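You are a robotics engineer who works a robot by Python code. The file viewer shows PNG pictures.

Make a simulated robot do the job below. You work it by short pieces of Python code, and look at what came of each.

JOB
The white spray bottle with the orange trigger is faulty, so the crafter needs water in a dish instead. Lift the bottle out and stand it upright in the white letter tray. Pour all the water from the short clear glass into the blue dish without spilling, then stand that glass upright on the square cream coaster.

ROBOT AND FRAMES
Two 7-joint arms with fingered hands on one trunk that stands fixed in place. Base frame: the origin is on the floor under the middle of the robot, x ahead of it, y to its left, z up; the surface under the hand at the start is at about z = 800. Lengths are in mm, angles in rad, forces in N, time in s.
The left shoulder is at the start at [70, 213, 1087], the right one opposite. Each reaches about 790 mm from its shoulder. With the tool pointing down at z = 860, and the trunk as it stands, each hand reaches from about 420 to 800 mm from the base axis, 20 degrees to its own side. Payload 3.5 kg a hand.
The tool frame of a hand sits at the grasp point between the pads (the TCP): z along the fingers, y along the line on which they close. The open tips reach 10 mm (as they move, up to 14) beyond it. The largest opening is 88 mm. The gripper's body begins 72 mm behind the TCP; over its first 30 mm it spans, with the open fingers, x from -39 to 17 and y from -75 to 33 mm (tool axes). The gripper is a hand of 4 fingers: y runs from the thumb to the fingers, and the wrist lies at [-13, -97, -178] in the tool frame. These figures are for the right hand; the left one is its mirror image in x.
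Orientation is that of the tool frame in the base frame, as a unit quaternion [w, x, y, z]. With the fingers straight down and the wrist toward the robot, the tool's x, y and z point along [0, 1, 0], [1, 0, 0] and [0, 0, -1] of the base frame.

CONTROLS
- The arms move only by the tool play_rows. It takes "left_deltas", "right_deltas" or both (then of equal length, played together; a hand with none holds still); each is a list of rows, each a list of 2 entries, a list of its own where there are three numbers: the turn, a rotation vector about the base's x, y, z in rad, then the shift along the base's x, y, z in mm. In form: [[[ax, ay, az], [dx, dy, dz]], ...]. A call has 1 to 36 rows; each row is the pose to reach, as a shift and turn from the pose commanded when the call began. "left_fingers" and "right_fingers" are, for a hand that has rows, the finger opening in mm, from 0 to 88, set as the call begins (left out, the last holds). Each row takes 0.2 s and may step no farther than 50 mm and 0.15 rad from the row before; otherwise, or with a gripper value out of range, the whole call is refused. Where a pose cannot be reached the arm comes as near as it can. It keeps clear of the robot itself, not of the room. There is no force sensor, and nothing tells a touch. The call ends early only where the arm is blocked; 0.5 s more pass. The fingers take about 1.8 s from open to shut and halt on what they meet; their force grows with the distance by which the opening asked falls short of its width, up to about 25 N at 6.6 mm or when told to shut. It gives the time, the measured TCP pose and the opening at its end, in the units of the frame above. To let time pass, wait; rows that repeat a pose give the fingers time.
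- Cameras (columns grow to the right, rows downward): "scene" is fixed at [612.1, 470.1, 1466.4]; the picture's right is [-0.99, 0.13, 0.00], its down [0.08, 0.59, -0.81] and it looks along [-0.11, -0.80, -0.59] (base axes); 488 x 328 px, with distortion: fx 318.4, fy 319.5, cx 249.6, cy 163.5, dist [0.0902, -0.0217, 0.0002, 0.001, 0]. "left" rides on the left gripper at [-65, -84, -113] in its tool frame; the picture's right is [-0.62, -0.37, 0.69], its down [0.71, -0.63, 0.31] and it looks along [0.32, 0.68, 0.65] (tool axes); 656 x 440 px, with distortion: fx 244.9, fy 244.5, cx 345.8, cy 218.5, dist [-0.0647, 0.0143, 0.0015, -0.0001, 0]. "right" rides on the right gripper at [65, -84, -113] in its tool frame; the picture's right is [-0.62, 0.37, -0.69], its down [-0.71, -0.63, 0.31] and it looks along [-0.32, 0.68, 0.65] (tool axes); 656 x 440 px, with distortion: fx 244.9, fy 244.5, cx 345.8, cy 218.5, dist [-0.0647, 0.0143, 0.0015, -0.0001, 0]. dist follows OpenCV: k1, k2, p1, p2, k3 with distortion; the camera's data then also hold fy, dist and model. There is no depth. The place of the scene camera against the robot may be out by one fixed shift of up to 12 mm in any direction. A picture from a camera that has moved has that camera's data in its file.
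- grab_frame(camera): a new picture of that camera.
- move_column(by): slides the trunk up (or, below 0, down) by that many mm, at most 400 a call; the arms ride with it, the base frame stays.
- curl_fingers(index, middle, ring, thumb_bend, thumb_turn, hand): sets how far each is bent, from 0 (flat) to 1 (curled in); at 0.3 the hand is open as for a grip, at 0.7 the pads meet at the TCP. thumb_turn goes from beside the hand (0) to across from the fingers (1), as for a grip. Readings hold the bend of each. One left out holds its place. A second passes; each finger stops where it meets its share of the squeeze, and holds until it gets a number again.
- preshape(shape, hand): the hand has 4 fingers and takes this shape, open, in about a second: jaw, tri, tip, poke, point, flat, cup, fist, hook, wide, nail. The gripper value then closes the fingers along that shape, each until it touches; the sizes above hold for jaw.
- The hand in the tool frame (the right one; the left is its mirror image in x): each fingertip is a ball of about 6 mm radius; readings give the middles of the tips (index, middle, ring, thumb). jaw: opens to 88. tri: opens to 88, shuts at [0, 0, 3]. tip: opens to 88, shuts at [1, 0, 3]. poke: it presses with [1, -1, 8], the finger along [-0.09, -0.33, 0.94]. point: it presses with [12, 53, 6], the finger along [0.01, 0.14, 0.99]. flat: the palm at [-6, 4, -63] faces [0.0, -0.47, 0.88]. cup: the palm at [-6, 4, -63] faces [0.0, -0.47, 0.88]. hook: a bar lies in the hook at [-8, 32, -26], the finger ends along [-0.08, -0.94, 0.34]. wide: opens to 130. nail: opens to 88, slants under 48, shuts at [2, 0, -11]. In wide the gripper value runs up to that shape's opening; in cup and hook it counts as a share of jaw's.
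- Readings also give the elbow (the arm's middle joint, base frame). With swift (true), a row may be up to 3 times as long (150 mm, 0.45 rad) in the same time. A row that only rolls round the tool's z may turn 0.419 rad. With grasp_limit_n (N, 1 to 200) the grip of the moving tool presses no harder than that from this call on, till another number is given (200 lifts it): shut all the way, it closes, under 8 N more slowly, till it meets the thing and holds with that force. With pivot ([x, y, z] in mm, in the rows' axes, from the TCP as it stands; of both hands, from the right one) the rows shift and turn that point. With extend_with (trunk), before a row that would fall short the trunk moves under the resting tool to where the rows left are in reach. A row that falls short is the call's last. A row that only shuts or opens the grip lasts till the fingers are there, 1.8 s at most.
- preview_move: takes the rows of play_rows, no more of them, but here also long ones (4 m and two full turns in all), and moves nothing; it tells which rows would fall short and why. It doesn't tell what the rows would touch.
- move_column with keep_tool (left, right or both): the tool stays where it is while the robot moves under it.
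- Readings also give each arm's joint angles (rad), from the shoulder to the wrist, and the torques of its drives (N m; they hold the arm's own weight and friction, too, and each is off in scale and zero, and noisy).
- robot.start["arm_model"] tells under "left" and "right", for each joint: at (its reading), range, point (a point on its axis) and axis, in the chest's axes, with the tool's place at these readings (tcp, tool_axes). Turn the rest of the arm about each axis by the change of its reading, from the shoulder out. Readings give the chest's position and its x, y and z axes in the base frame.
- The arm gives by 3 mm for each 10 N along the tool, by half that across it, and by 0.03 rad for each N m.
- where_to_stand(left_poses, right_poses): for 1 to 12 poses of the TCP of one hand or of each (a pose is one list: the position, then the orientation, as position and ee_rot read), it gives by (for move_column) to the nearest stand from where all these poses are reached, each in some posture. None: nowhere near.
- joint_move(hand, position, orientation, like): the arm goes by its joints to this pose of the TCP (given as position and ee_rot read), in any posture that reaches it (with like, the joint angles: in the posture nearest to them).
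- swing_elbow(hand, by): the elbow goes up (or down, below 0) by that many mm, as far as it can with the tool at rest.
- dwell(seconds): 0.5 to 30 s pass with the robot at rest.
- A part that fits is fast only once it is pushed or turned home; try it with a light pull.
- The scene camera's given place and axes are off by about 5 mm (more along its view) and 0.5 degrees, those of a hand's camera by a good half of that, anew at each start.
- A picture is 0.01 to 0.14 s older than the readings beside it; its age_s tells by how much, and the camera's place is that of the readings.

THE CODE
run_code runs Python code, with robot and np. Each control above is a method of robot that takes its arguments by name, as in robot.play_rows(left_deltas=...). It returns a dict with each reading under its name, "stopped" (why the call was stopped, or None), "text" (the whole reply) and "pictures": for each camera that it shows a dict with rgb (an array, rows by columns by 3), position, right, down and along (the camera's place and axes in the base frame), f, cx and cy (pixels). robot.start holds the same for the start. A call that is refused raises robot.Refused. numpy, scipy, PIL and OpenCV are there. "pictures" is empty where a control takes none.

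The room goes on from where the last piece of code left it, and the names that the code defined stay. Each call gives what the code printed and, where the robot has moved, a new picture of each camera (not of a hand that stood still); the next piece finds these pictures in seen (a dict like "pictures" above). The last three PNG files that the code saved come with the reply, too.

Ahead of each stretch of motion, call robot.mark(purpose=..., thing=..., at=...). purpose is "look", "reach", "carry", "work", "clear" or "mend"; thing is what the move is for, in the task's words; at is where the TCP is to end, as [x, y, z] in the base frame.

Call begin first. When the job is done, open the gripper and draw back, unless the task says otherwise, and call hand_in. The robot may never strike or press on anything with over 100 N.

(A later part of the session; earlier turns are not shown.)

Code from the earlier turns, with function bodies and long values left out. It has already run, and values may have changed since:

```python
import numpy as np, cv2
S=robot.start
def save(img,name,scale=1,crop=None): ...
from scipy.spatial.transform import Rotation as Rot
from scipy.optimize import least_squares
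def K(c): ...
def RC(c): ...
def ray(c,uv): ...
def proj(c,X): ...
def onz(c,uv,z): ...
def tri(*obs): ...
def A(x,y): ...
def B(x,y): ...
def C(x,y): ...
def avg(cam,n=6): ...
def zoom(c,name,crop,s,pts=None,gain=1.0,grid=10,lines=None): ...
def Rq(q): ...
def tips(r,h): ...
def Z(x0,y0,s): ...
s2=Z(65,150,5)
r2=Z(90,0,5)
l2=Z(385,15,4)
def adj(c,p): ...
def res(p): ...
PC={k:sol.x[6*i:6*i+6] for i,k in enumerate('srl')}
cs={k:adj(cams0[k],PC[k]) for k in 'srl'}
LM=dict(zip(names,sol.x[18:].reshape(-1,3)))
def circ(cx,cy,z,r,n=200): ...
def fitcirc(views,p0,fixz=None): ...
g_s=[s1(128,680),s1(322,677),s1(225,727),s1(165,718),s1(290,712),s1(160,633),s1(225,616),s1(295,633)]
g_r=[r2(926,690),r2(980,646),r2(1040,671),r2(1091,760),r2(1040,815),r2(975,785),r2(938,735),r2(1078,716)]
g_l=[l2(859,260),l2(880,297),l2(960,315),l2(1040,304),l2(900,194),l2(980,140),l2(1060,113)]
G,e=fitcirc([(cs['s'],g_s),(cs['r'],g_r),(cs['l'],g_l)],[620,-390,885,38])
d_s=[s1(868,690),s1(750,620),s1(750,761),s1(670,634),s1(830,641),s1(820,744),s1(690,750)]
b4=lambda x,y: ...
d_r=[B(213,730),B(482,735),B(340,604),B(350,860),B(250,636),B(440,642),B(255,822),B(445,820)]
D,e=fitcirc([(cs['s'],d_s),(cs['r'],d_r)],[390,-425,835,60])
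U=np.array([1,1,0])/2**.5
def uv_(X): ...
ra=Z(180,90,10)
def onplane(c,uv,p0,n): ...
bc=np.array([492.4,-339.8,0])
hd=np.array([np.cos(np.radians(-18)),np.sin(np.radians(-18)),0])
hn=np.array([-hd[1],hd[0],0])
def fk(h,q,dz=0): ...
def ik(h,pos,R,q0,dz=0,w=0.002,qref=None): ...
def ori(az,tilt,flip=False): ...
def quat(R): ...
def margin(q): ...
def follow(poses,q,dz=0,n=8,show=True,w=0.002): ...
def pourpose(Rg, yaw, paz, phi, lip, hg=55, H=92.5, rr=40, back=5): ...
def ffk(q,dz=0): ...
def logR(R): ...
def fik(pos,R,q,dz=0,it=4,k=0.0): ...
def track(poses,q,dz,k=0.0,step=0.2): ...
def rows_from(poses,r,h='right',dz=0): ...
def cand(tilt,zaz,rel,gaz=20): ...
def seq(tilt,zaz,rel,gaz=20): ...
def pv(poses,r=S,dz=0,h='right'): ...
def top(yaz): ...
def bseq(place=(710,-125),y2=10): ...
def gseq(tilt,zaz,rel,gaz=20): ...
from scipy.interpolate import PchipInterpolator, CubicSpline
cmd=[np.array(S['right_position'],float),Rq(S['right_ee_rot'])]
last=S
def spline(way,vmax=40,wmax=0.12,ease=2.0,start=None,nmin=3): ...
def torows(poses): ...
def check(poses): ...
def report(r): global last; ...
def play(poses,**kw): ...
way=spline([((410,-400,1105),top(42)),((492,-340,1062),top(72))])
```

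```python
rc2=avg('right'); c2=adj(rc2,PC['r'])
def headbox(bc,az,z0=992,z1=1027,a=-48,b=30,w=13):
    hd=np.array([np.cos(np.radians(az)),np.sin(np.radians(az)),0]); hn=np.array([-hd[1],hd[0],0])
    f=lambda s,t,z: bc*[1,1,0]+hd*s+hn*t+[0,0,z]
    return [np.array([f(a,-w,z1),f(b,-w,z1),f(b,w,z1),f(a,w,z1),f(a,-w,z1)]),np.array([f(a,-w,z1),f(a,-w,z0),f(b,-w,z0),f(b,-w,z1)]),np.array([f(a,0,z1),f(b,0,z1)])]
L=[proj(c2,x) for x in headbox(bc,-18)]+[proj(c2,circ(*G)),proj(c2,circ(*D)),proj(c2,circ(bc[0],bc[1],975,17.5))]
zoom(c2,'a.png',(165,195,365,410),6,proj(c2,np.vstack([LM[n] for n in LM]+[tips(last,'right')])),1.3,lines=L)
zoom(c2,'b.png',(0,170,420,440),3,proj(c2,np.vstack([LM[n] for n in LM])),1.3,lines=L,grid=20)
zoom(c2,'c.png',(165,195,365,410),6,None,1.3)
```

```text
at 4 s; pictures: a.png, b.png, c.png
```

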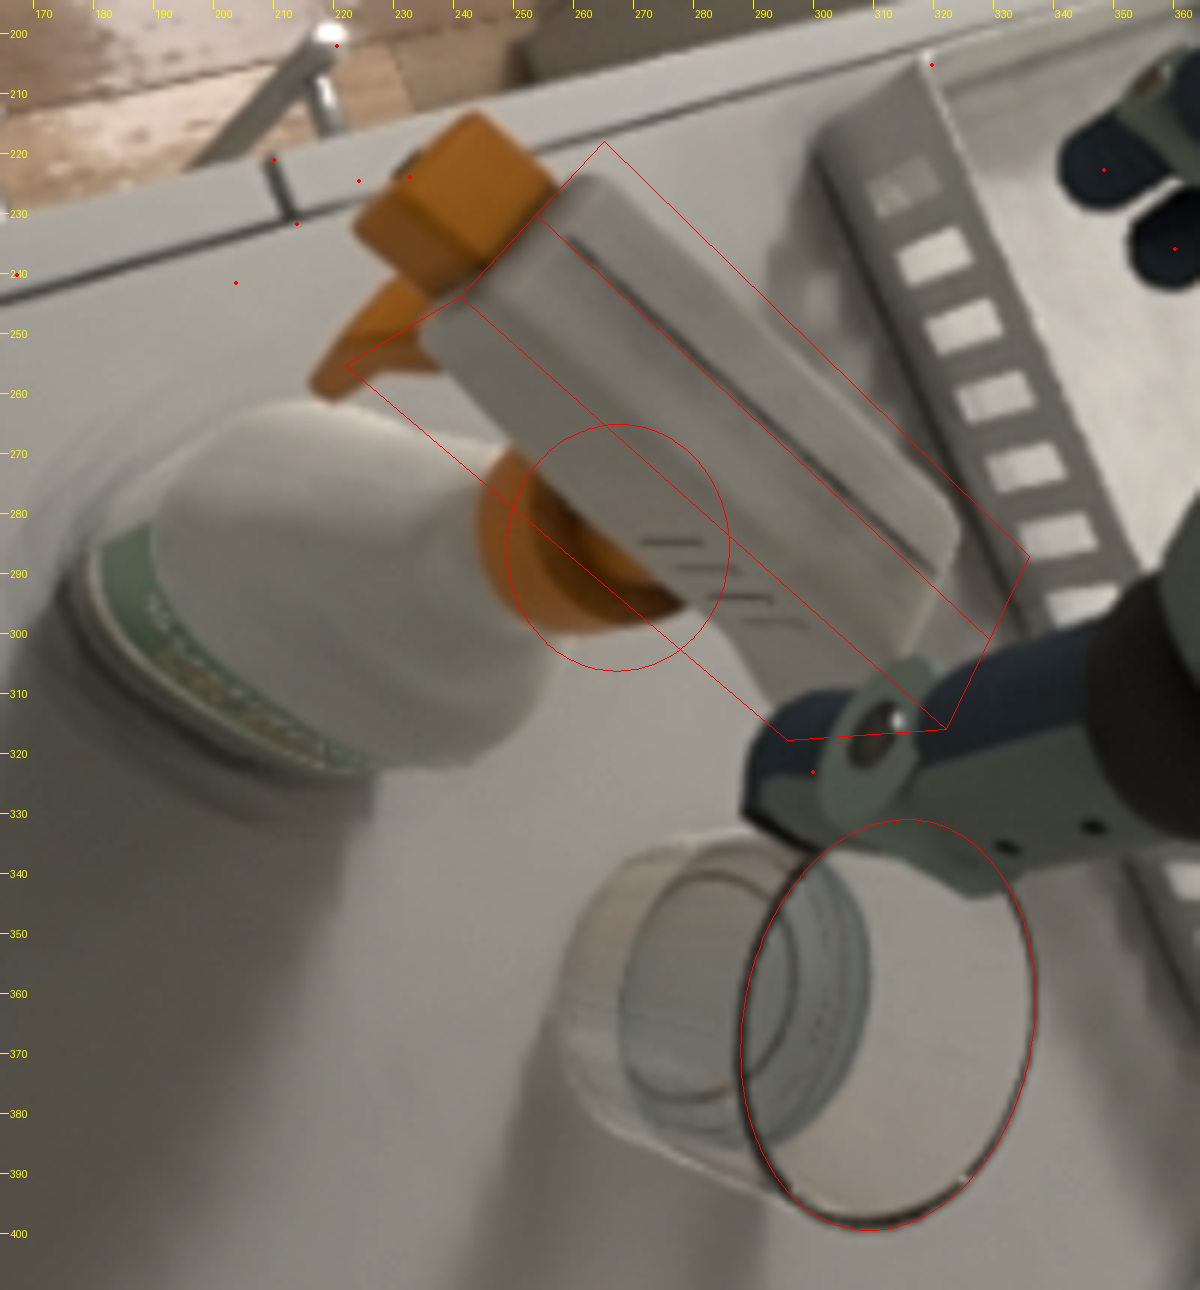

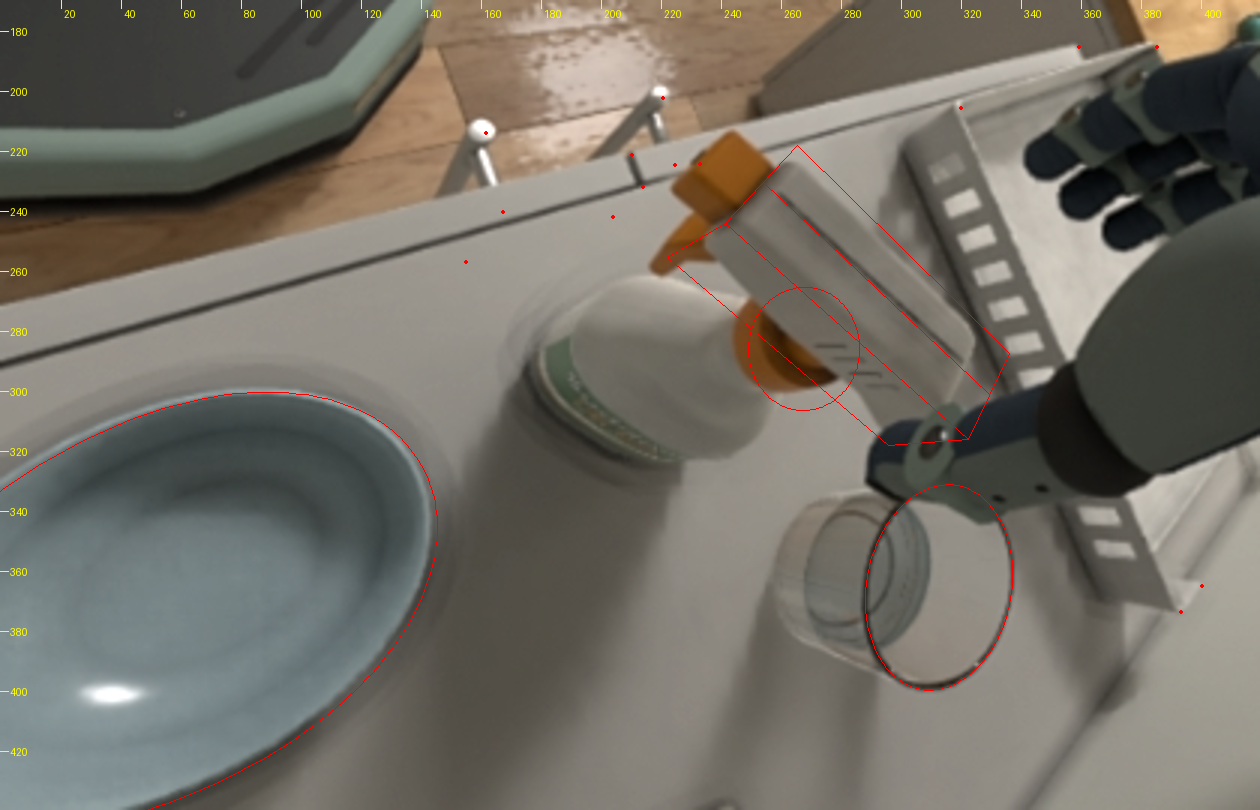

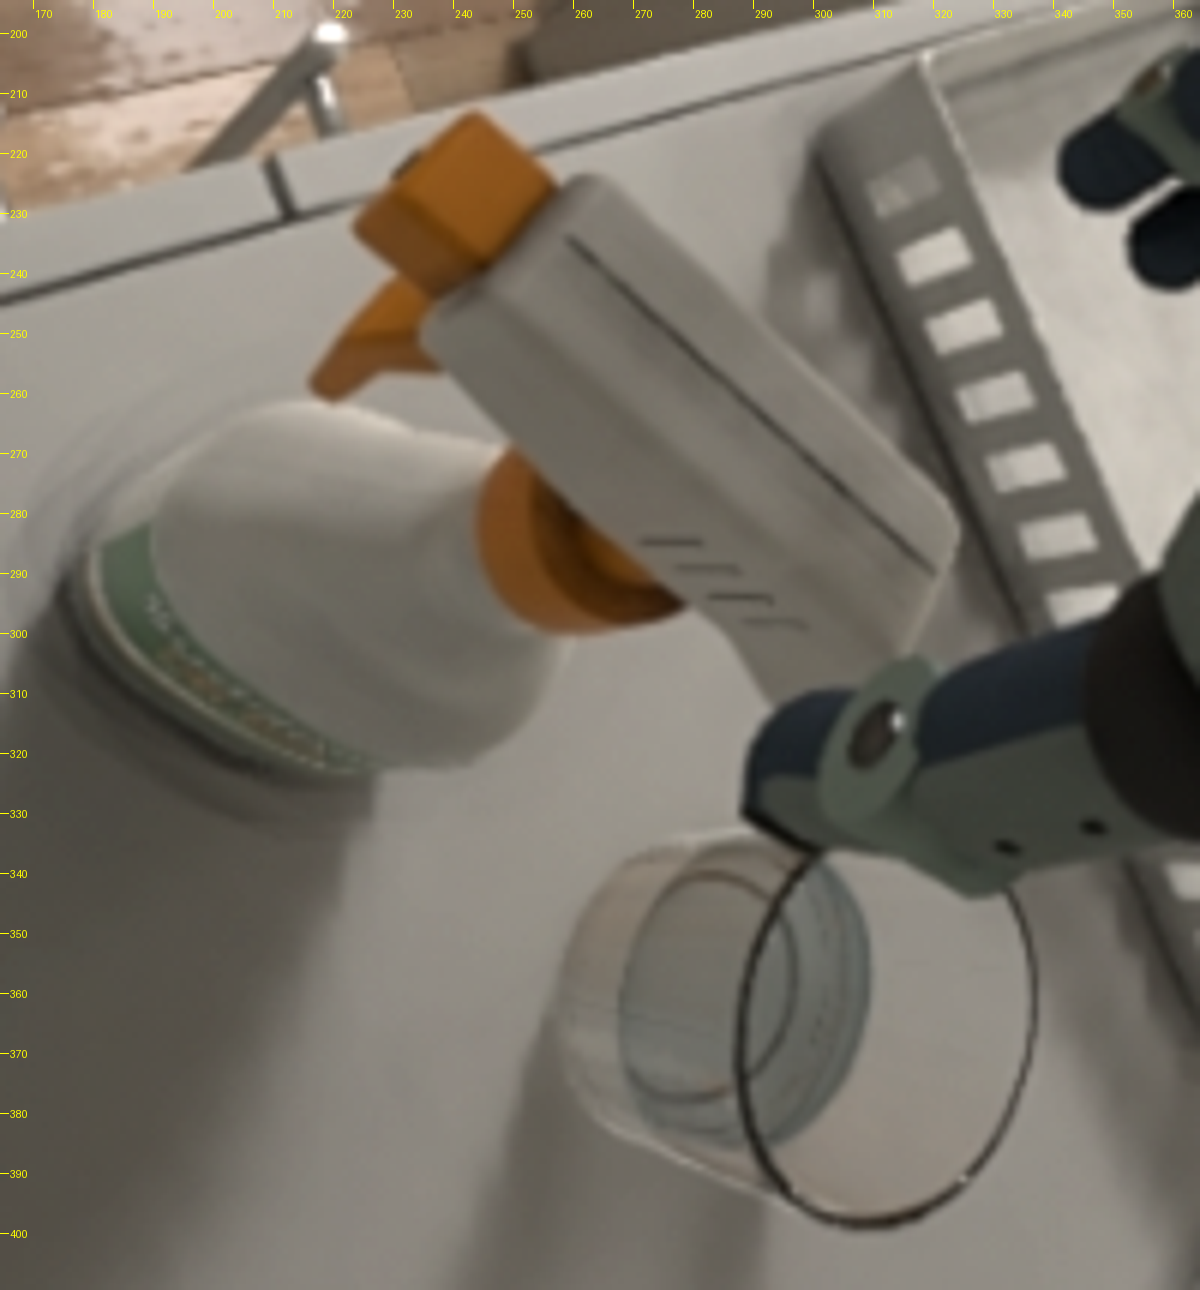

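```python
z2=Z(165,195,6)
def loc(X): return np.array([(X-bc)@hd,(X-bc)@hn,X[2]])
for nm,a,b in [('seam front',ra(630,183),z2(567,237)),('seam back',ra(992,162),z2(935,575)),('rib1 low',ra(832,338),z2(640,542)),('rib1 up',ra(862,312),z2(704,542)),('rib4 up',ra(980,287),z2(808,626)),('nozzle corner',ra(505,270),z2(397,187)),('trigger',ra(440,535),z2(330,400))]:
    X,e=tri((cs['r'],a),(c2,b)); print(nm,X,loc(X),e)
for p in [(425,335),(520,455),(600,530),(690,600),(770,700)]:
    print(loc(onplane(c2,z2(*p),bc-hn*11,hn)))
g2=[z2(742,1020),z2(790,1185),z2(870,1224),z2(962,1180),z2(1035,1000),z2(1005,885),z2(815,855),z2(765,925)]
G,e=fitcirc([(cs['s'],g_s),(cs['r'],g_r),(cs['l'],g_l),(c2,g2)],G); print('glass',G,e)
z3=Z(0,170,3)
d2=[z3(436,520),z3(270,388),z3(100,428),z3(380,417),z3(375,658),z3(250,760),z3(10,478)]
D,e=fitcirc([(cs['s'],d_s),(cs['r'],d_r),(c2,d2)],D); print('dish',D,e)
```

```text
seam front [ 450.7  -326.26 1027.  ] [ -43.85   -0.01 1027.  ] [0.6, 0.6]
seam back [ 518.12 -340.61 1016.08] [  24.71    7.18 1016.08] [0.4, 0.4]
rib1 low [ 480.19 -348.01 1006.55] [  -9.07  -11.58 1006.55] [0.1, 0.1]
rib1 up [ 488.12 -346.14 1006.84] [  -2.11   -7.35 1006.84] [1.1, 1.1]
rib4 up [ 502.24 -352.81 1013.37] [  13.38   -9.34 1013.37] [0.9, 0.9]
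nozzle corner [ 433.42 -326.58 1019.86] [ -60.18   -5.66 1019.86] [0.4, 0.4]
trigger [ 450.88 -331.21  954.57] [-42.15  -4.66 954.57] [0.7, 0.7]
[ -45.73  -11.   1009.29]
[ -26.46  -11.   1001.47]
[ -12.16  -11.   1000.17]
[   2.54  -11.   1001.95]
[ 23.66 -11.   993.9 ]
glass [ 624.25 -386.53  889.99   39.01] [ 0.73 -0.44 -0.16  0.13 -0.17  0.67  0.38 -0.37 -0.11 -0.34  0.35  0.86  0.51 -0.06 -0.43  0.74  0.21  0.24 -0.23  0.02 -0.93  0.    0.3   0.11
 -0.43 -0.26 -0.44  0.03 -0.55  0.37  0.5 ]
dish [ 395.74 -428.07  833.62   53.59] [-1.15 -0.13  0.28  0.1  -0.43 -0.86  0.52 -1.12  0.43 -0.13  0.98 -0.08  0.29  0.06  0.31  0.24  0.14 -0.09  0.67 -1.07 -0.1   0.2 ]
at 4 s; pictures: none, as the robot has not moved
```

```python
gb=np.array([489.3,-338.7,1008.5])
r=play(spline([(gb,top(72))],vmax=20,ease=1.5))
r=play([(gb,top(72))],right_fingers=0)
```

```text
t 4.9 stopped None pos [488.0, -338.9, 1008.8] dpos [-1.3 -0.2  0.3] drot [0.005, 0.003, -0.005] w 66.3
 q [2.522, 0.421, -0.52, 1.358, -1.199, -0.913, -0.873] elbow [242.1, -347.6, 1288.9] u -75 chest [3.0, -2.2, 1088.5]
 tips [[4.6, 39.3, 3.1], [-9.8, 39.6, 3.2], [-23.2, 40.3, -0.2], [0.2, -39.1, 2.9]] tau [10.85, -5.64, 1.1, -4.88, -0.43, 0.23, 0.03]
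t 7.6 stopped None pos [488.1, -339.2, 1008.7] dpos [-1.2 -0.5  0.2] drot [0.006, 0.001, -0.005] w 15.5
 q [2.522, 0.422, -0.52, 1.358, -1.199, -0.913, -0.873] elbow [242.1, -347.6, 1288.9] u -75 chest [3.1, -2.3, 1088.4]
 tips [[4.2, 13.0, 3.0], [-8.8, 13.3, 3.3], [-23.2, 11.8, 0.0], [2.4, -18.0, 1.7]] tau [11.35, -6.54, 1.06, -4.81, -0.56, 0.19, 0.06]
at 8 s; pictures: scene, right
```

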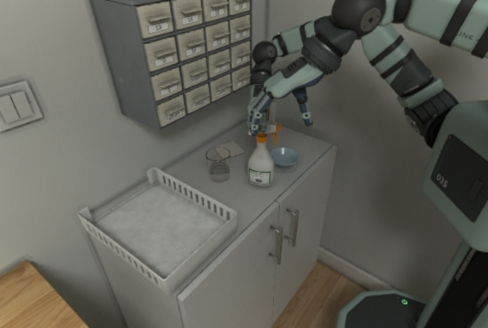

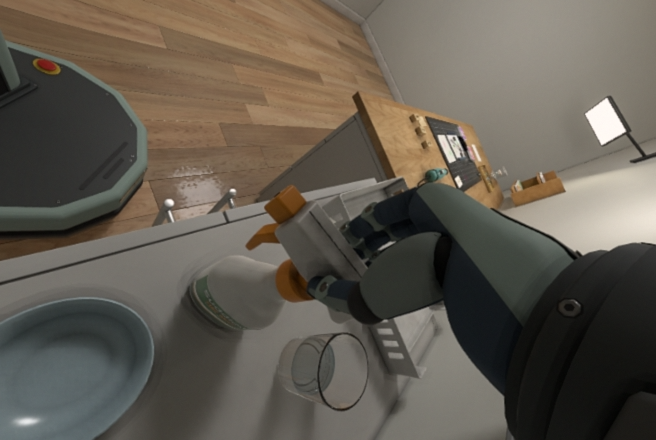

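```python
rc3=avg('right',4); c3=adj(rc3,PC['r'])
zoom(c3,'a.png',(180,170,400,350),6,proj(c3,tips(last,'right')),1.4,lines=[proj(c3,x) for x in headbox(bc,-18,w=11)])
sc3=avg('scene',4)
zoom(sc3,'b.png',(220,90,310,200),9,None,1.4)
```

```text
at 8 s; pictures: a.png, b.png
```

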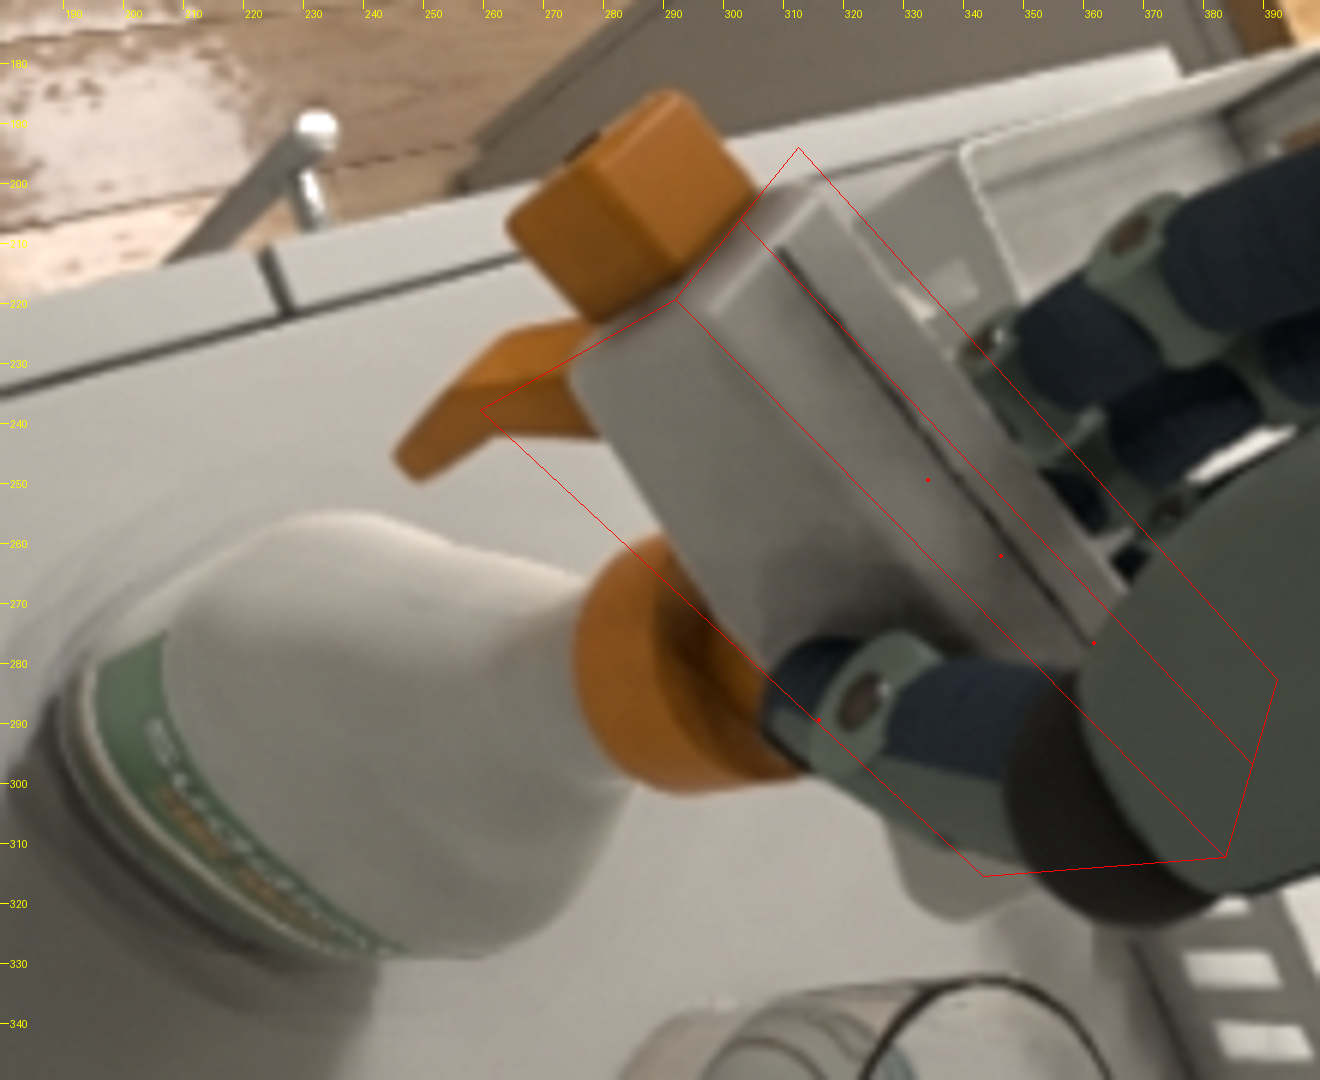

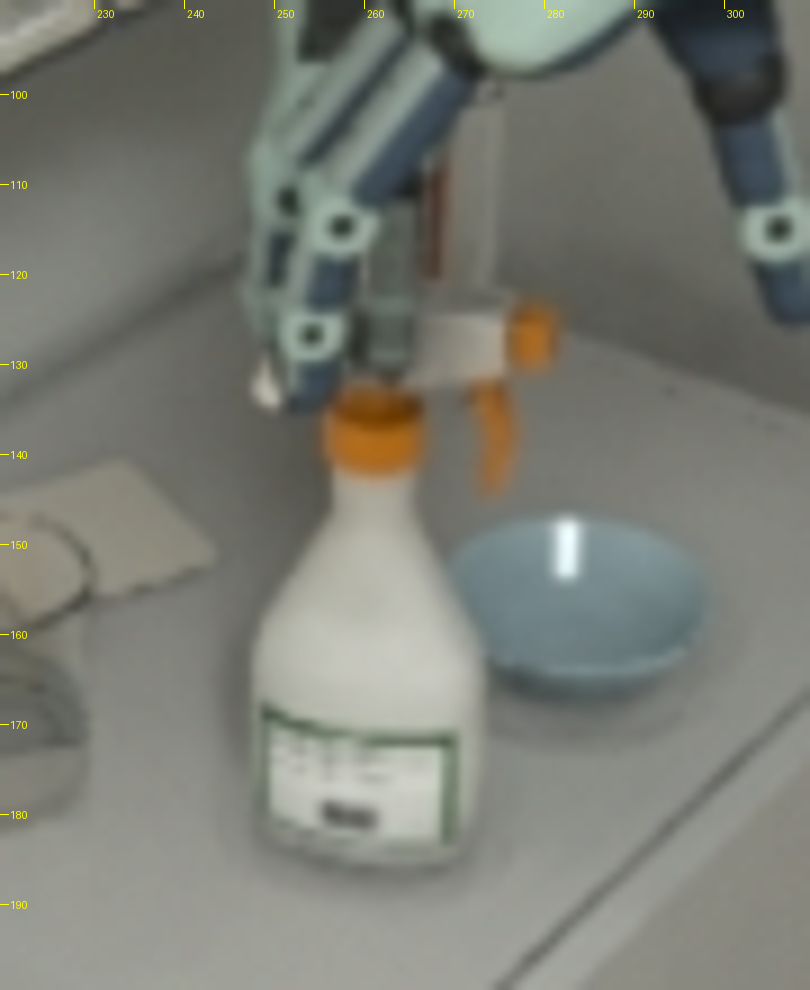

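```python
place=np.array([722,-122,1010.])
robot.mark(purpose='carry',thing='white spray bottle',at=place.tolist())
r=robot.move_column(by=100); cmd[0]=cmd[0]+[0,0,100]; report(r); print(r['left_position'])
rc4=avg('right',3); c4=adj(rc4,PC['r'])
zoom(c4,'a.png',(180,170,400,350),6,proj(c4,tips(last,'right')),1.4)
```

```text
t 9.4 stopped None pos [490.2, -338.8, 1108.3] dpos [ 0.9 -0.1 -0.2] drot [0.005, 0.003, -0.005] w 12.1
 q [2.527, 0.424, -0.515, 1.361, -1.19, -0.918, -0.876] elbow [244.5, -345.6, 1385.8] u -71 chest [5.5, -1.3, 1186.0]
 tips [[12.2, 8.5, 2.6], [-8.4, 12.2, 3.3], [-22.3, 15.1, 1.2], [-5.5, -19.8, 3.1]] tau [13.41, -6.21, 1.68, -5.99, -0.9, 0.46, 0.1]
[508.9, -17.6, 1297.6]
at 9 s; pictures: scene, right, left, a.png
```

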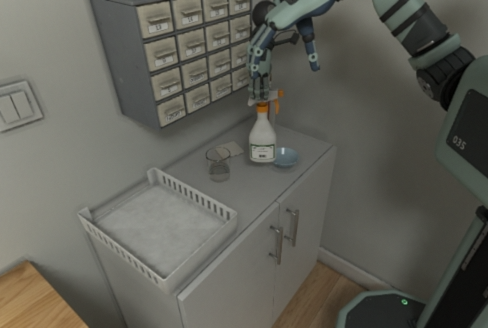

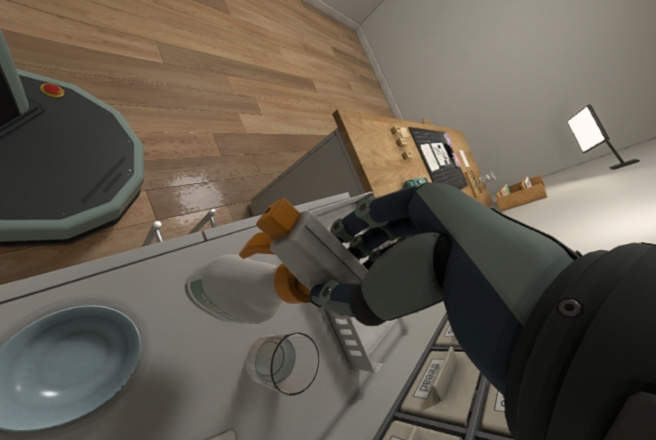

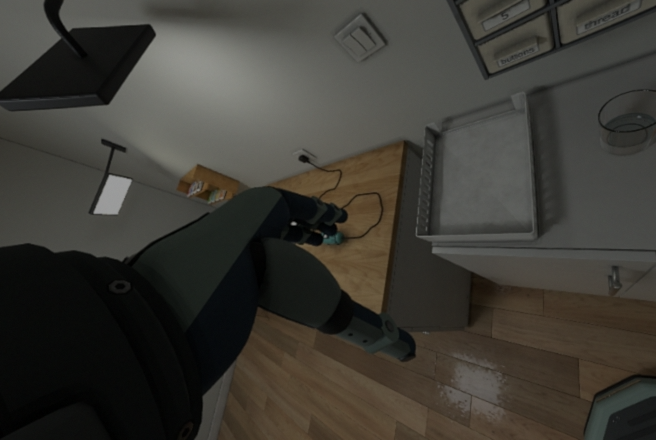

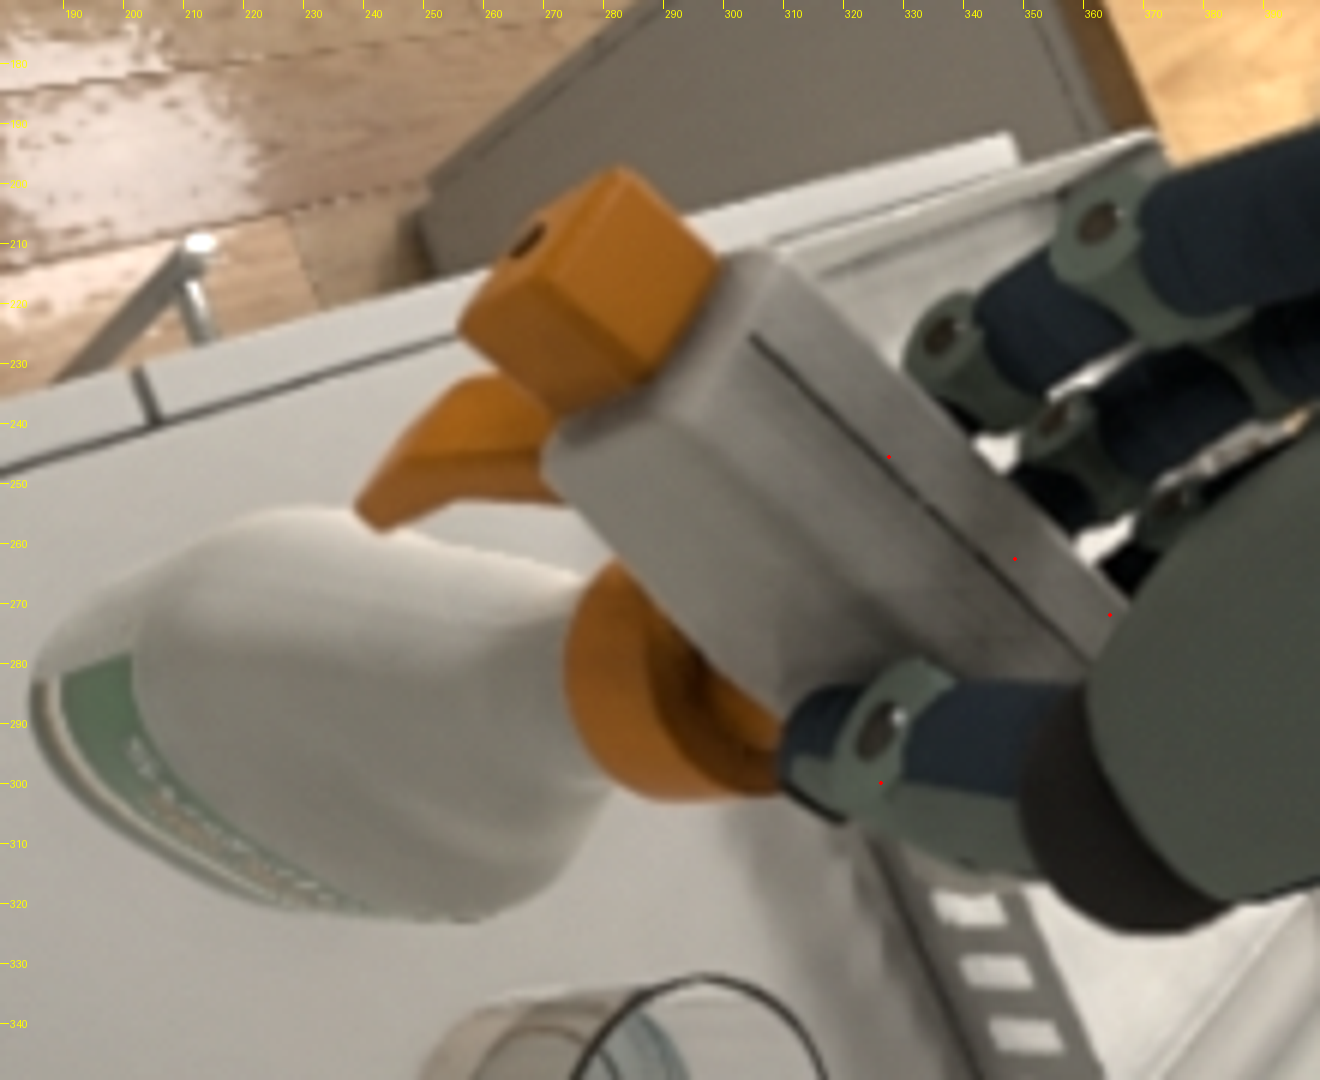

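```python
lc4=avg('left',3); l4=adj(lc4,PC['l'])
print('box',tri((cs['l'],(23,62)),(l4,(107,104))), tri((cs['l'],(65,0)),(l4,(155,35))))
sc4=avg('scene',6); s4=adj(sc4,PC['s'])
zoom(s4,'a.png',(225,70,305,175),11,None,1.4)
zoom(cs['s'],'b.png',(225,95,305,200),11,None,1.4)
print(robot.grab_frame(camera='right')['text'])
```

```text
box (array([1018.65,  174.3 , 1507.86]), [0.7, 0.7]) (array([ 962.86,   25.11, 1470.02]), [15.8, 15.8])
taken
at 9 s; pictures: a.png, b.png
```

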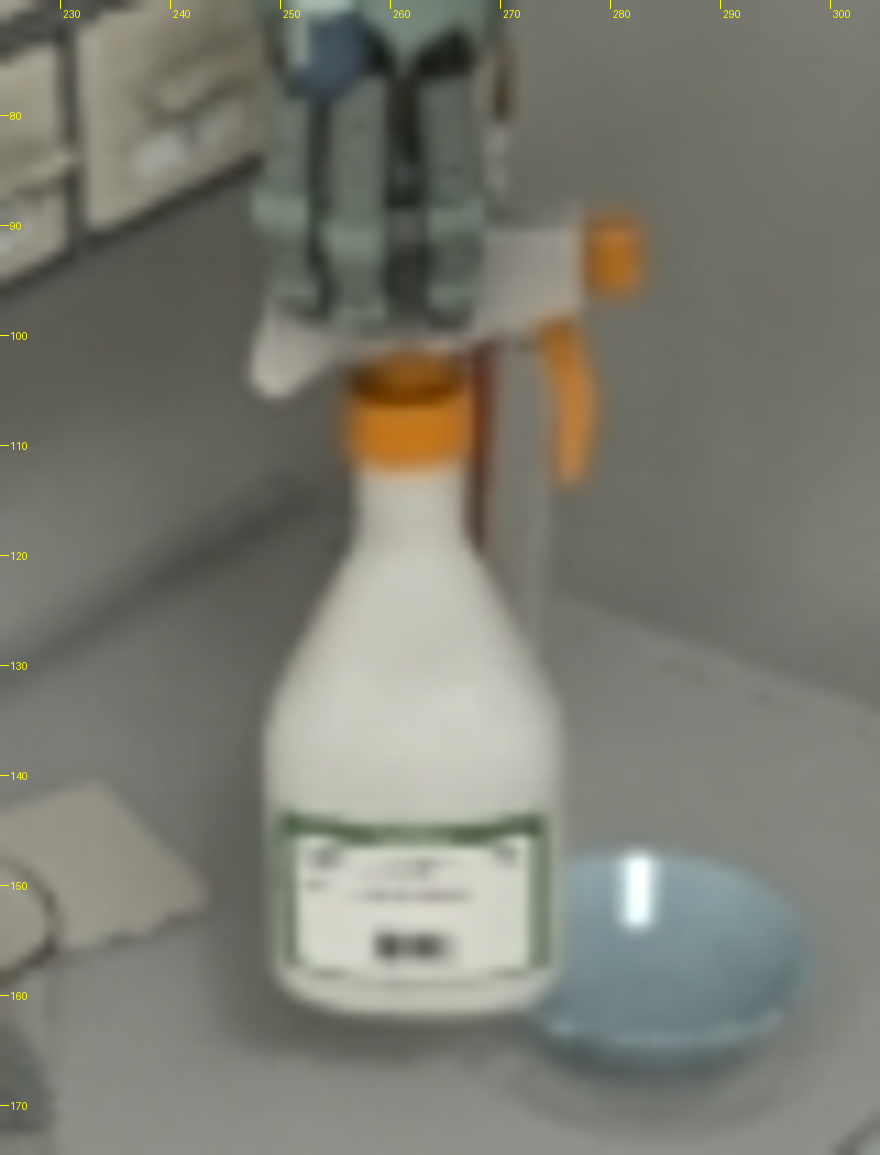

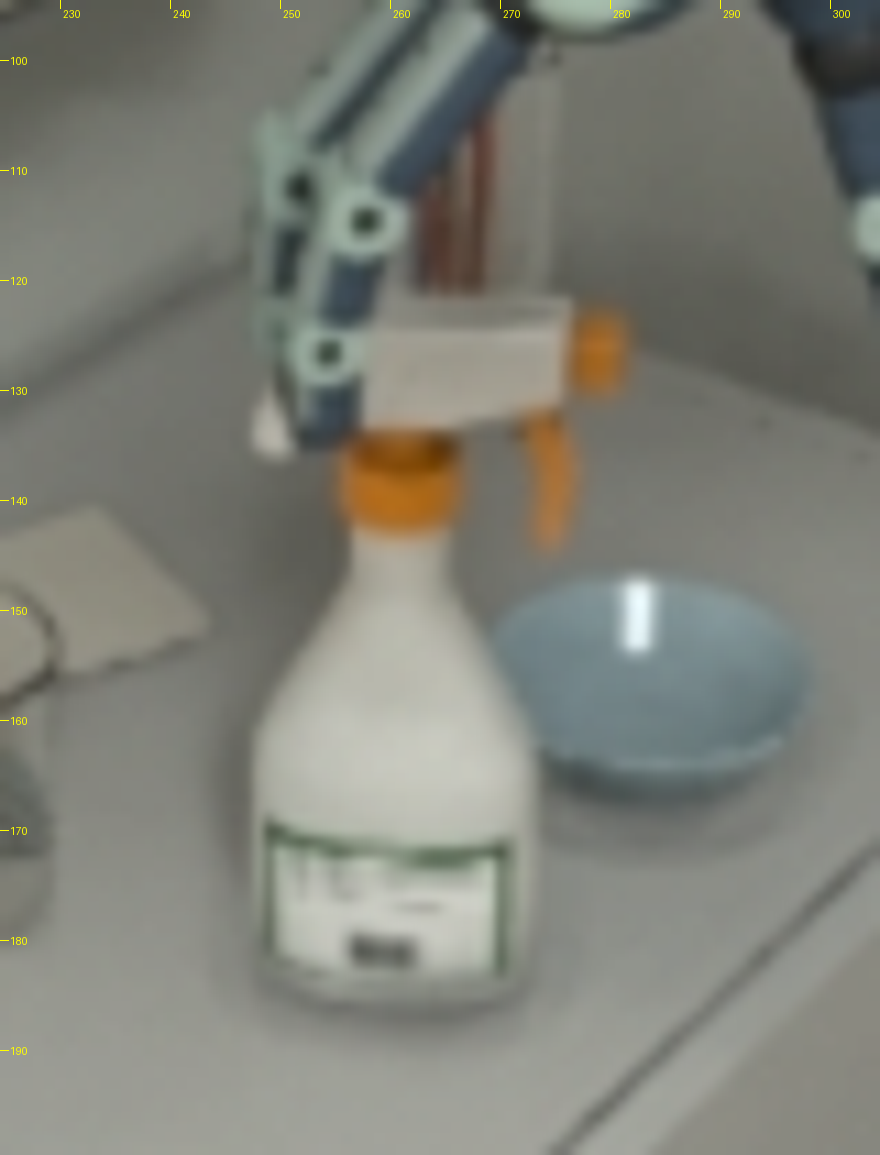

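```python
za=Z(180,170,6); sb0=Z(225,95,11); sb1=Z(225,70,11)
F={'noz':tri((cs['r'],ra(461,257)),(c2,z2(405,163)))[0],'seam':tri((cs['r'],ra(630,183)),(c2,z2(567,237)))[0],'trig':tri((cs['r'],ra(440,535)),(c2,z2(330,400)))[0],
   'green':tri((cs['r'],ra(293,835)),(c2,z2(152,520)))[0],'bar':onplane(cs['s'],sb0(383,950),bc+hn*24,hn),'lab1':onplane(cs['s'],sb0(270,825),bc+hn*14,hn),'lab2':onplane(cs['s'],sb0(505,848),bc+hn*14,hn),
   'collar':onplane(cs['s'],sb0(400,490),bc,hn),'tail':onplane(cs['s'],sb0(272,455),bc,hn)}
for k in F: print(k,loc(F[k]))
ob=[(c4,'noz',za(529,241)),(c4,'seam',za(750,335)),(c4,'trig',za(383,532)),(c4,'green',za(132,653)),(s4,'bar',sb1(412,946)),(s4,'lab1',sb1(285,820)),(s4,'lab2',sb1(542,823)),(s4,'collar',sb1(408,420)),(s4,'tail',sb1(273,392))]
B0=np.array([bc[0],bc[1],797.])
def fitb(ob,p0):
    def rs(p):
        R=Rot.from_rotvec(p[:3]).as_matrix()
        return np.concatenate([proj(c,R@(F[k]-B0)+p[3:])[0]-uv for c,k,uv in ob])
    s=least_squares(rs,p0,x_scale=[.01]*3+[1]*3); return s.x,s.fun
pb,e=fitb(ob,np.r_[0,0,0,B0+[0,0,100]]); print(np.degrees(pb[:3]),pb[3:],e.round(1))
Rb=Rot.from_rotvec(pb[:3]).as_matrix(); print('axis',np.round(Rb[:,2],3).tolist())
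print('tray floor',tri((cs['s'],s2(140,355)),(cs['l'],l2(172,402)),(cs['r'],r2(1060,352))))
```

```text
noz [ -61.25   -0.72 1015.3 ]
seam [ -43.85   -0.01 1027.  ]
trig [-42.15  -4.66 954.57]
green [-41.49 -12.71 875.7 ]
bar [ -1.03  24.   819.3 ]
lab1 [ 34.72  14.   852.95]
lab2 [-34.69  14.   854.55]
collar [  0.24   0.   963.5 ]
tail [ 36.2    0.   970.67]
[2.67 1.19 3.54] [ 487.36 -337.26  896.95] [-0.6 -0.5  1.   0.6 -1.  -0.4  0.4  0.2 -0.2  0.  -0.2 -0.2 -0.6 -0.   0.1  0.6 -0.2  0.5]
axis [0.022, -0.046, 0.999]
tray floor (array([ 989.22, -219.63,  802.96]), [2.8, 3.3, 1.3])
at 9 s; pictures: none, as the robot has not moved
```

```python
Rm=Rq(last['right_ee_rot']); pm=np.array(last['right_position'])
b_t=Rm.T@(pb[3:]-pm); a_t=Rm.T@Rb[:,2]
R1=top(10); a=R1@a_t; fix=np.cross(a,[0,0,1]); R1=Rot.from_rotvec(fix*0.8).as_matrix()@R1
def tcp_for(base,R): return np.array(base,float)-R@b_t
pA=tcp_for((716,-128,893),R1); pB=tcp_for((722,-122,865),R1); pC=tcp_for((722,-122,815),R1)
print(pA,pC)
way=spline([(pA,R1),(pB,R1),(pC,R1)],vmax=28,wmax=0.09,ease=3)
for p,R in way: print(uv_(p+R@b_t).round(),end=' ')
print(len(way),check(way))
if check(way)=='ok': r=play(way)
```

```text
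[ 721.15 -124.03 1104.27] [ 727.15 -118.03 1026.27]
[109. 584. 897.] [120. 584. 897.] [138. 585. 897.] [160. 587. 897.] [181. 588. 897.] [203. 589. 897.] [226. 590. 897.] [248. 591. 897.] [271. 592. 897.] [294. 593. 897.] [319. 594. 896.] [345. 595. 896.] [372. 596. 895.] [400. 597. 894.] [421. 597. 884.] [424. 597. 856.] [424. 597. 833.] [424. 597. 820.] [424. 597. 815.] 19 ok
t 14.4 stopped None pos [725.3, -118.6, 1027.1] dpos [-1.85 -0.57  0.83] drot [-0.006, 0.002, -0.002] w 12.6
 q [2.002, -0.164, -0.145, 0.771, -0.227, -0.586, 0.159] elbow [347.7, -168.5, 1283.7] u 127 chest [5.1, -0.2, 1186.6]
 tips [[4.9, 13.1, 2.9], [-10.2, 11.9, 3.2], [-23.1, 11.4, 0.0], [1.3, -18.0, 3.0]] tau [20.0, 1.46, -0.64, -7.93, 0.31, 0.81, 0.03]
at 14 s; pictures: scene, right
```

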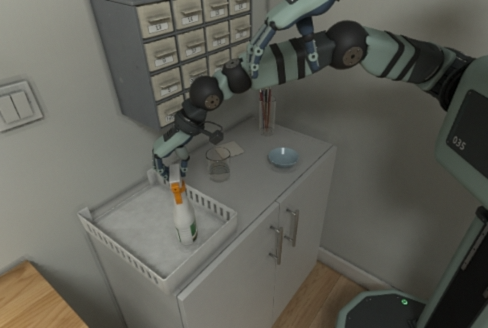

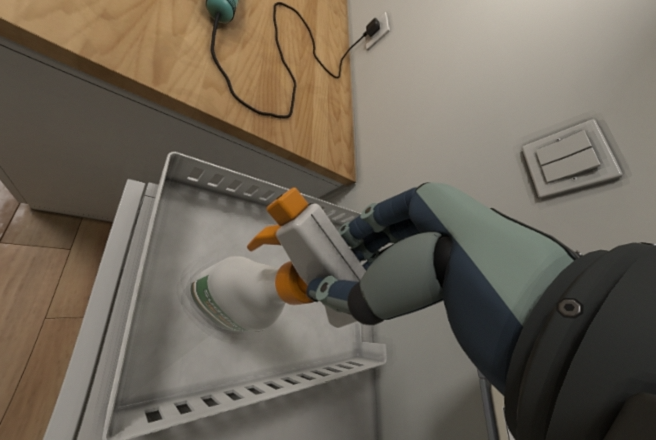

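```python
c5=adj(avg('right',3),PC['r']); s5=adj(avg('scene',6),PC['s'])
Rm=Rq(last['right_ee_rot']); pm=np.array(last['right_position'])
zoom(c5,'a.png',(180,170,400,350),6,None,1.3)
zoom(s5,'b.png',(140,160,230,260),11,None,1.4)
zoom(c5,'c.png',(70,130,400,440),4,None,1.3)
```

```text
at 14 s; pictures: a.png, b.png, c.png
```

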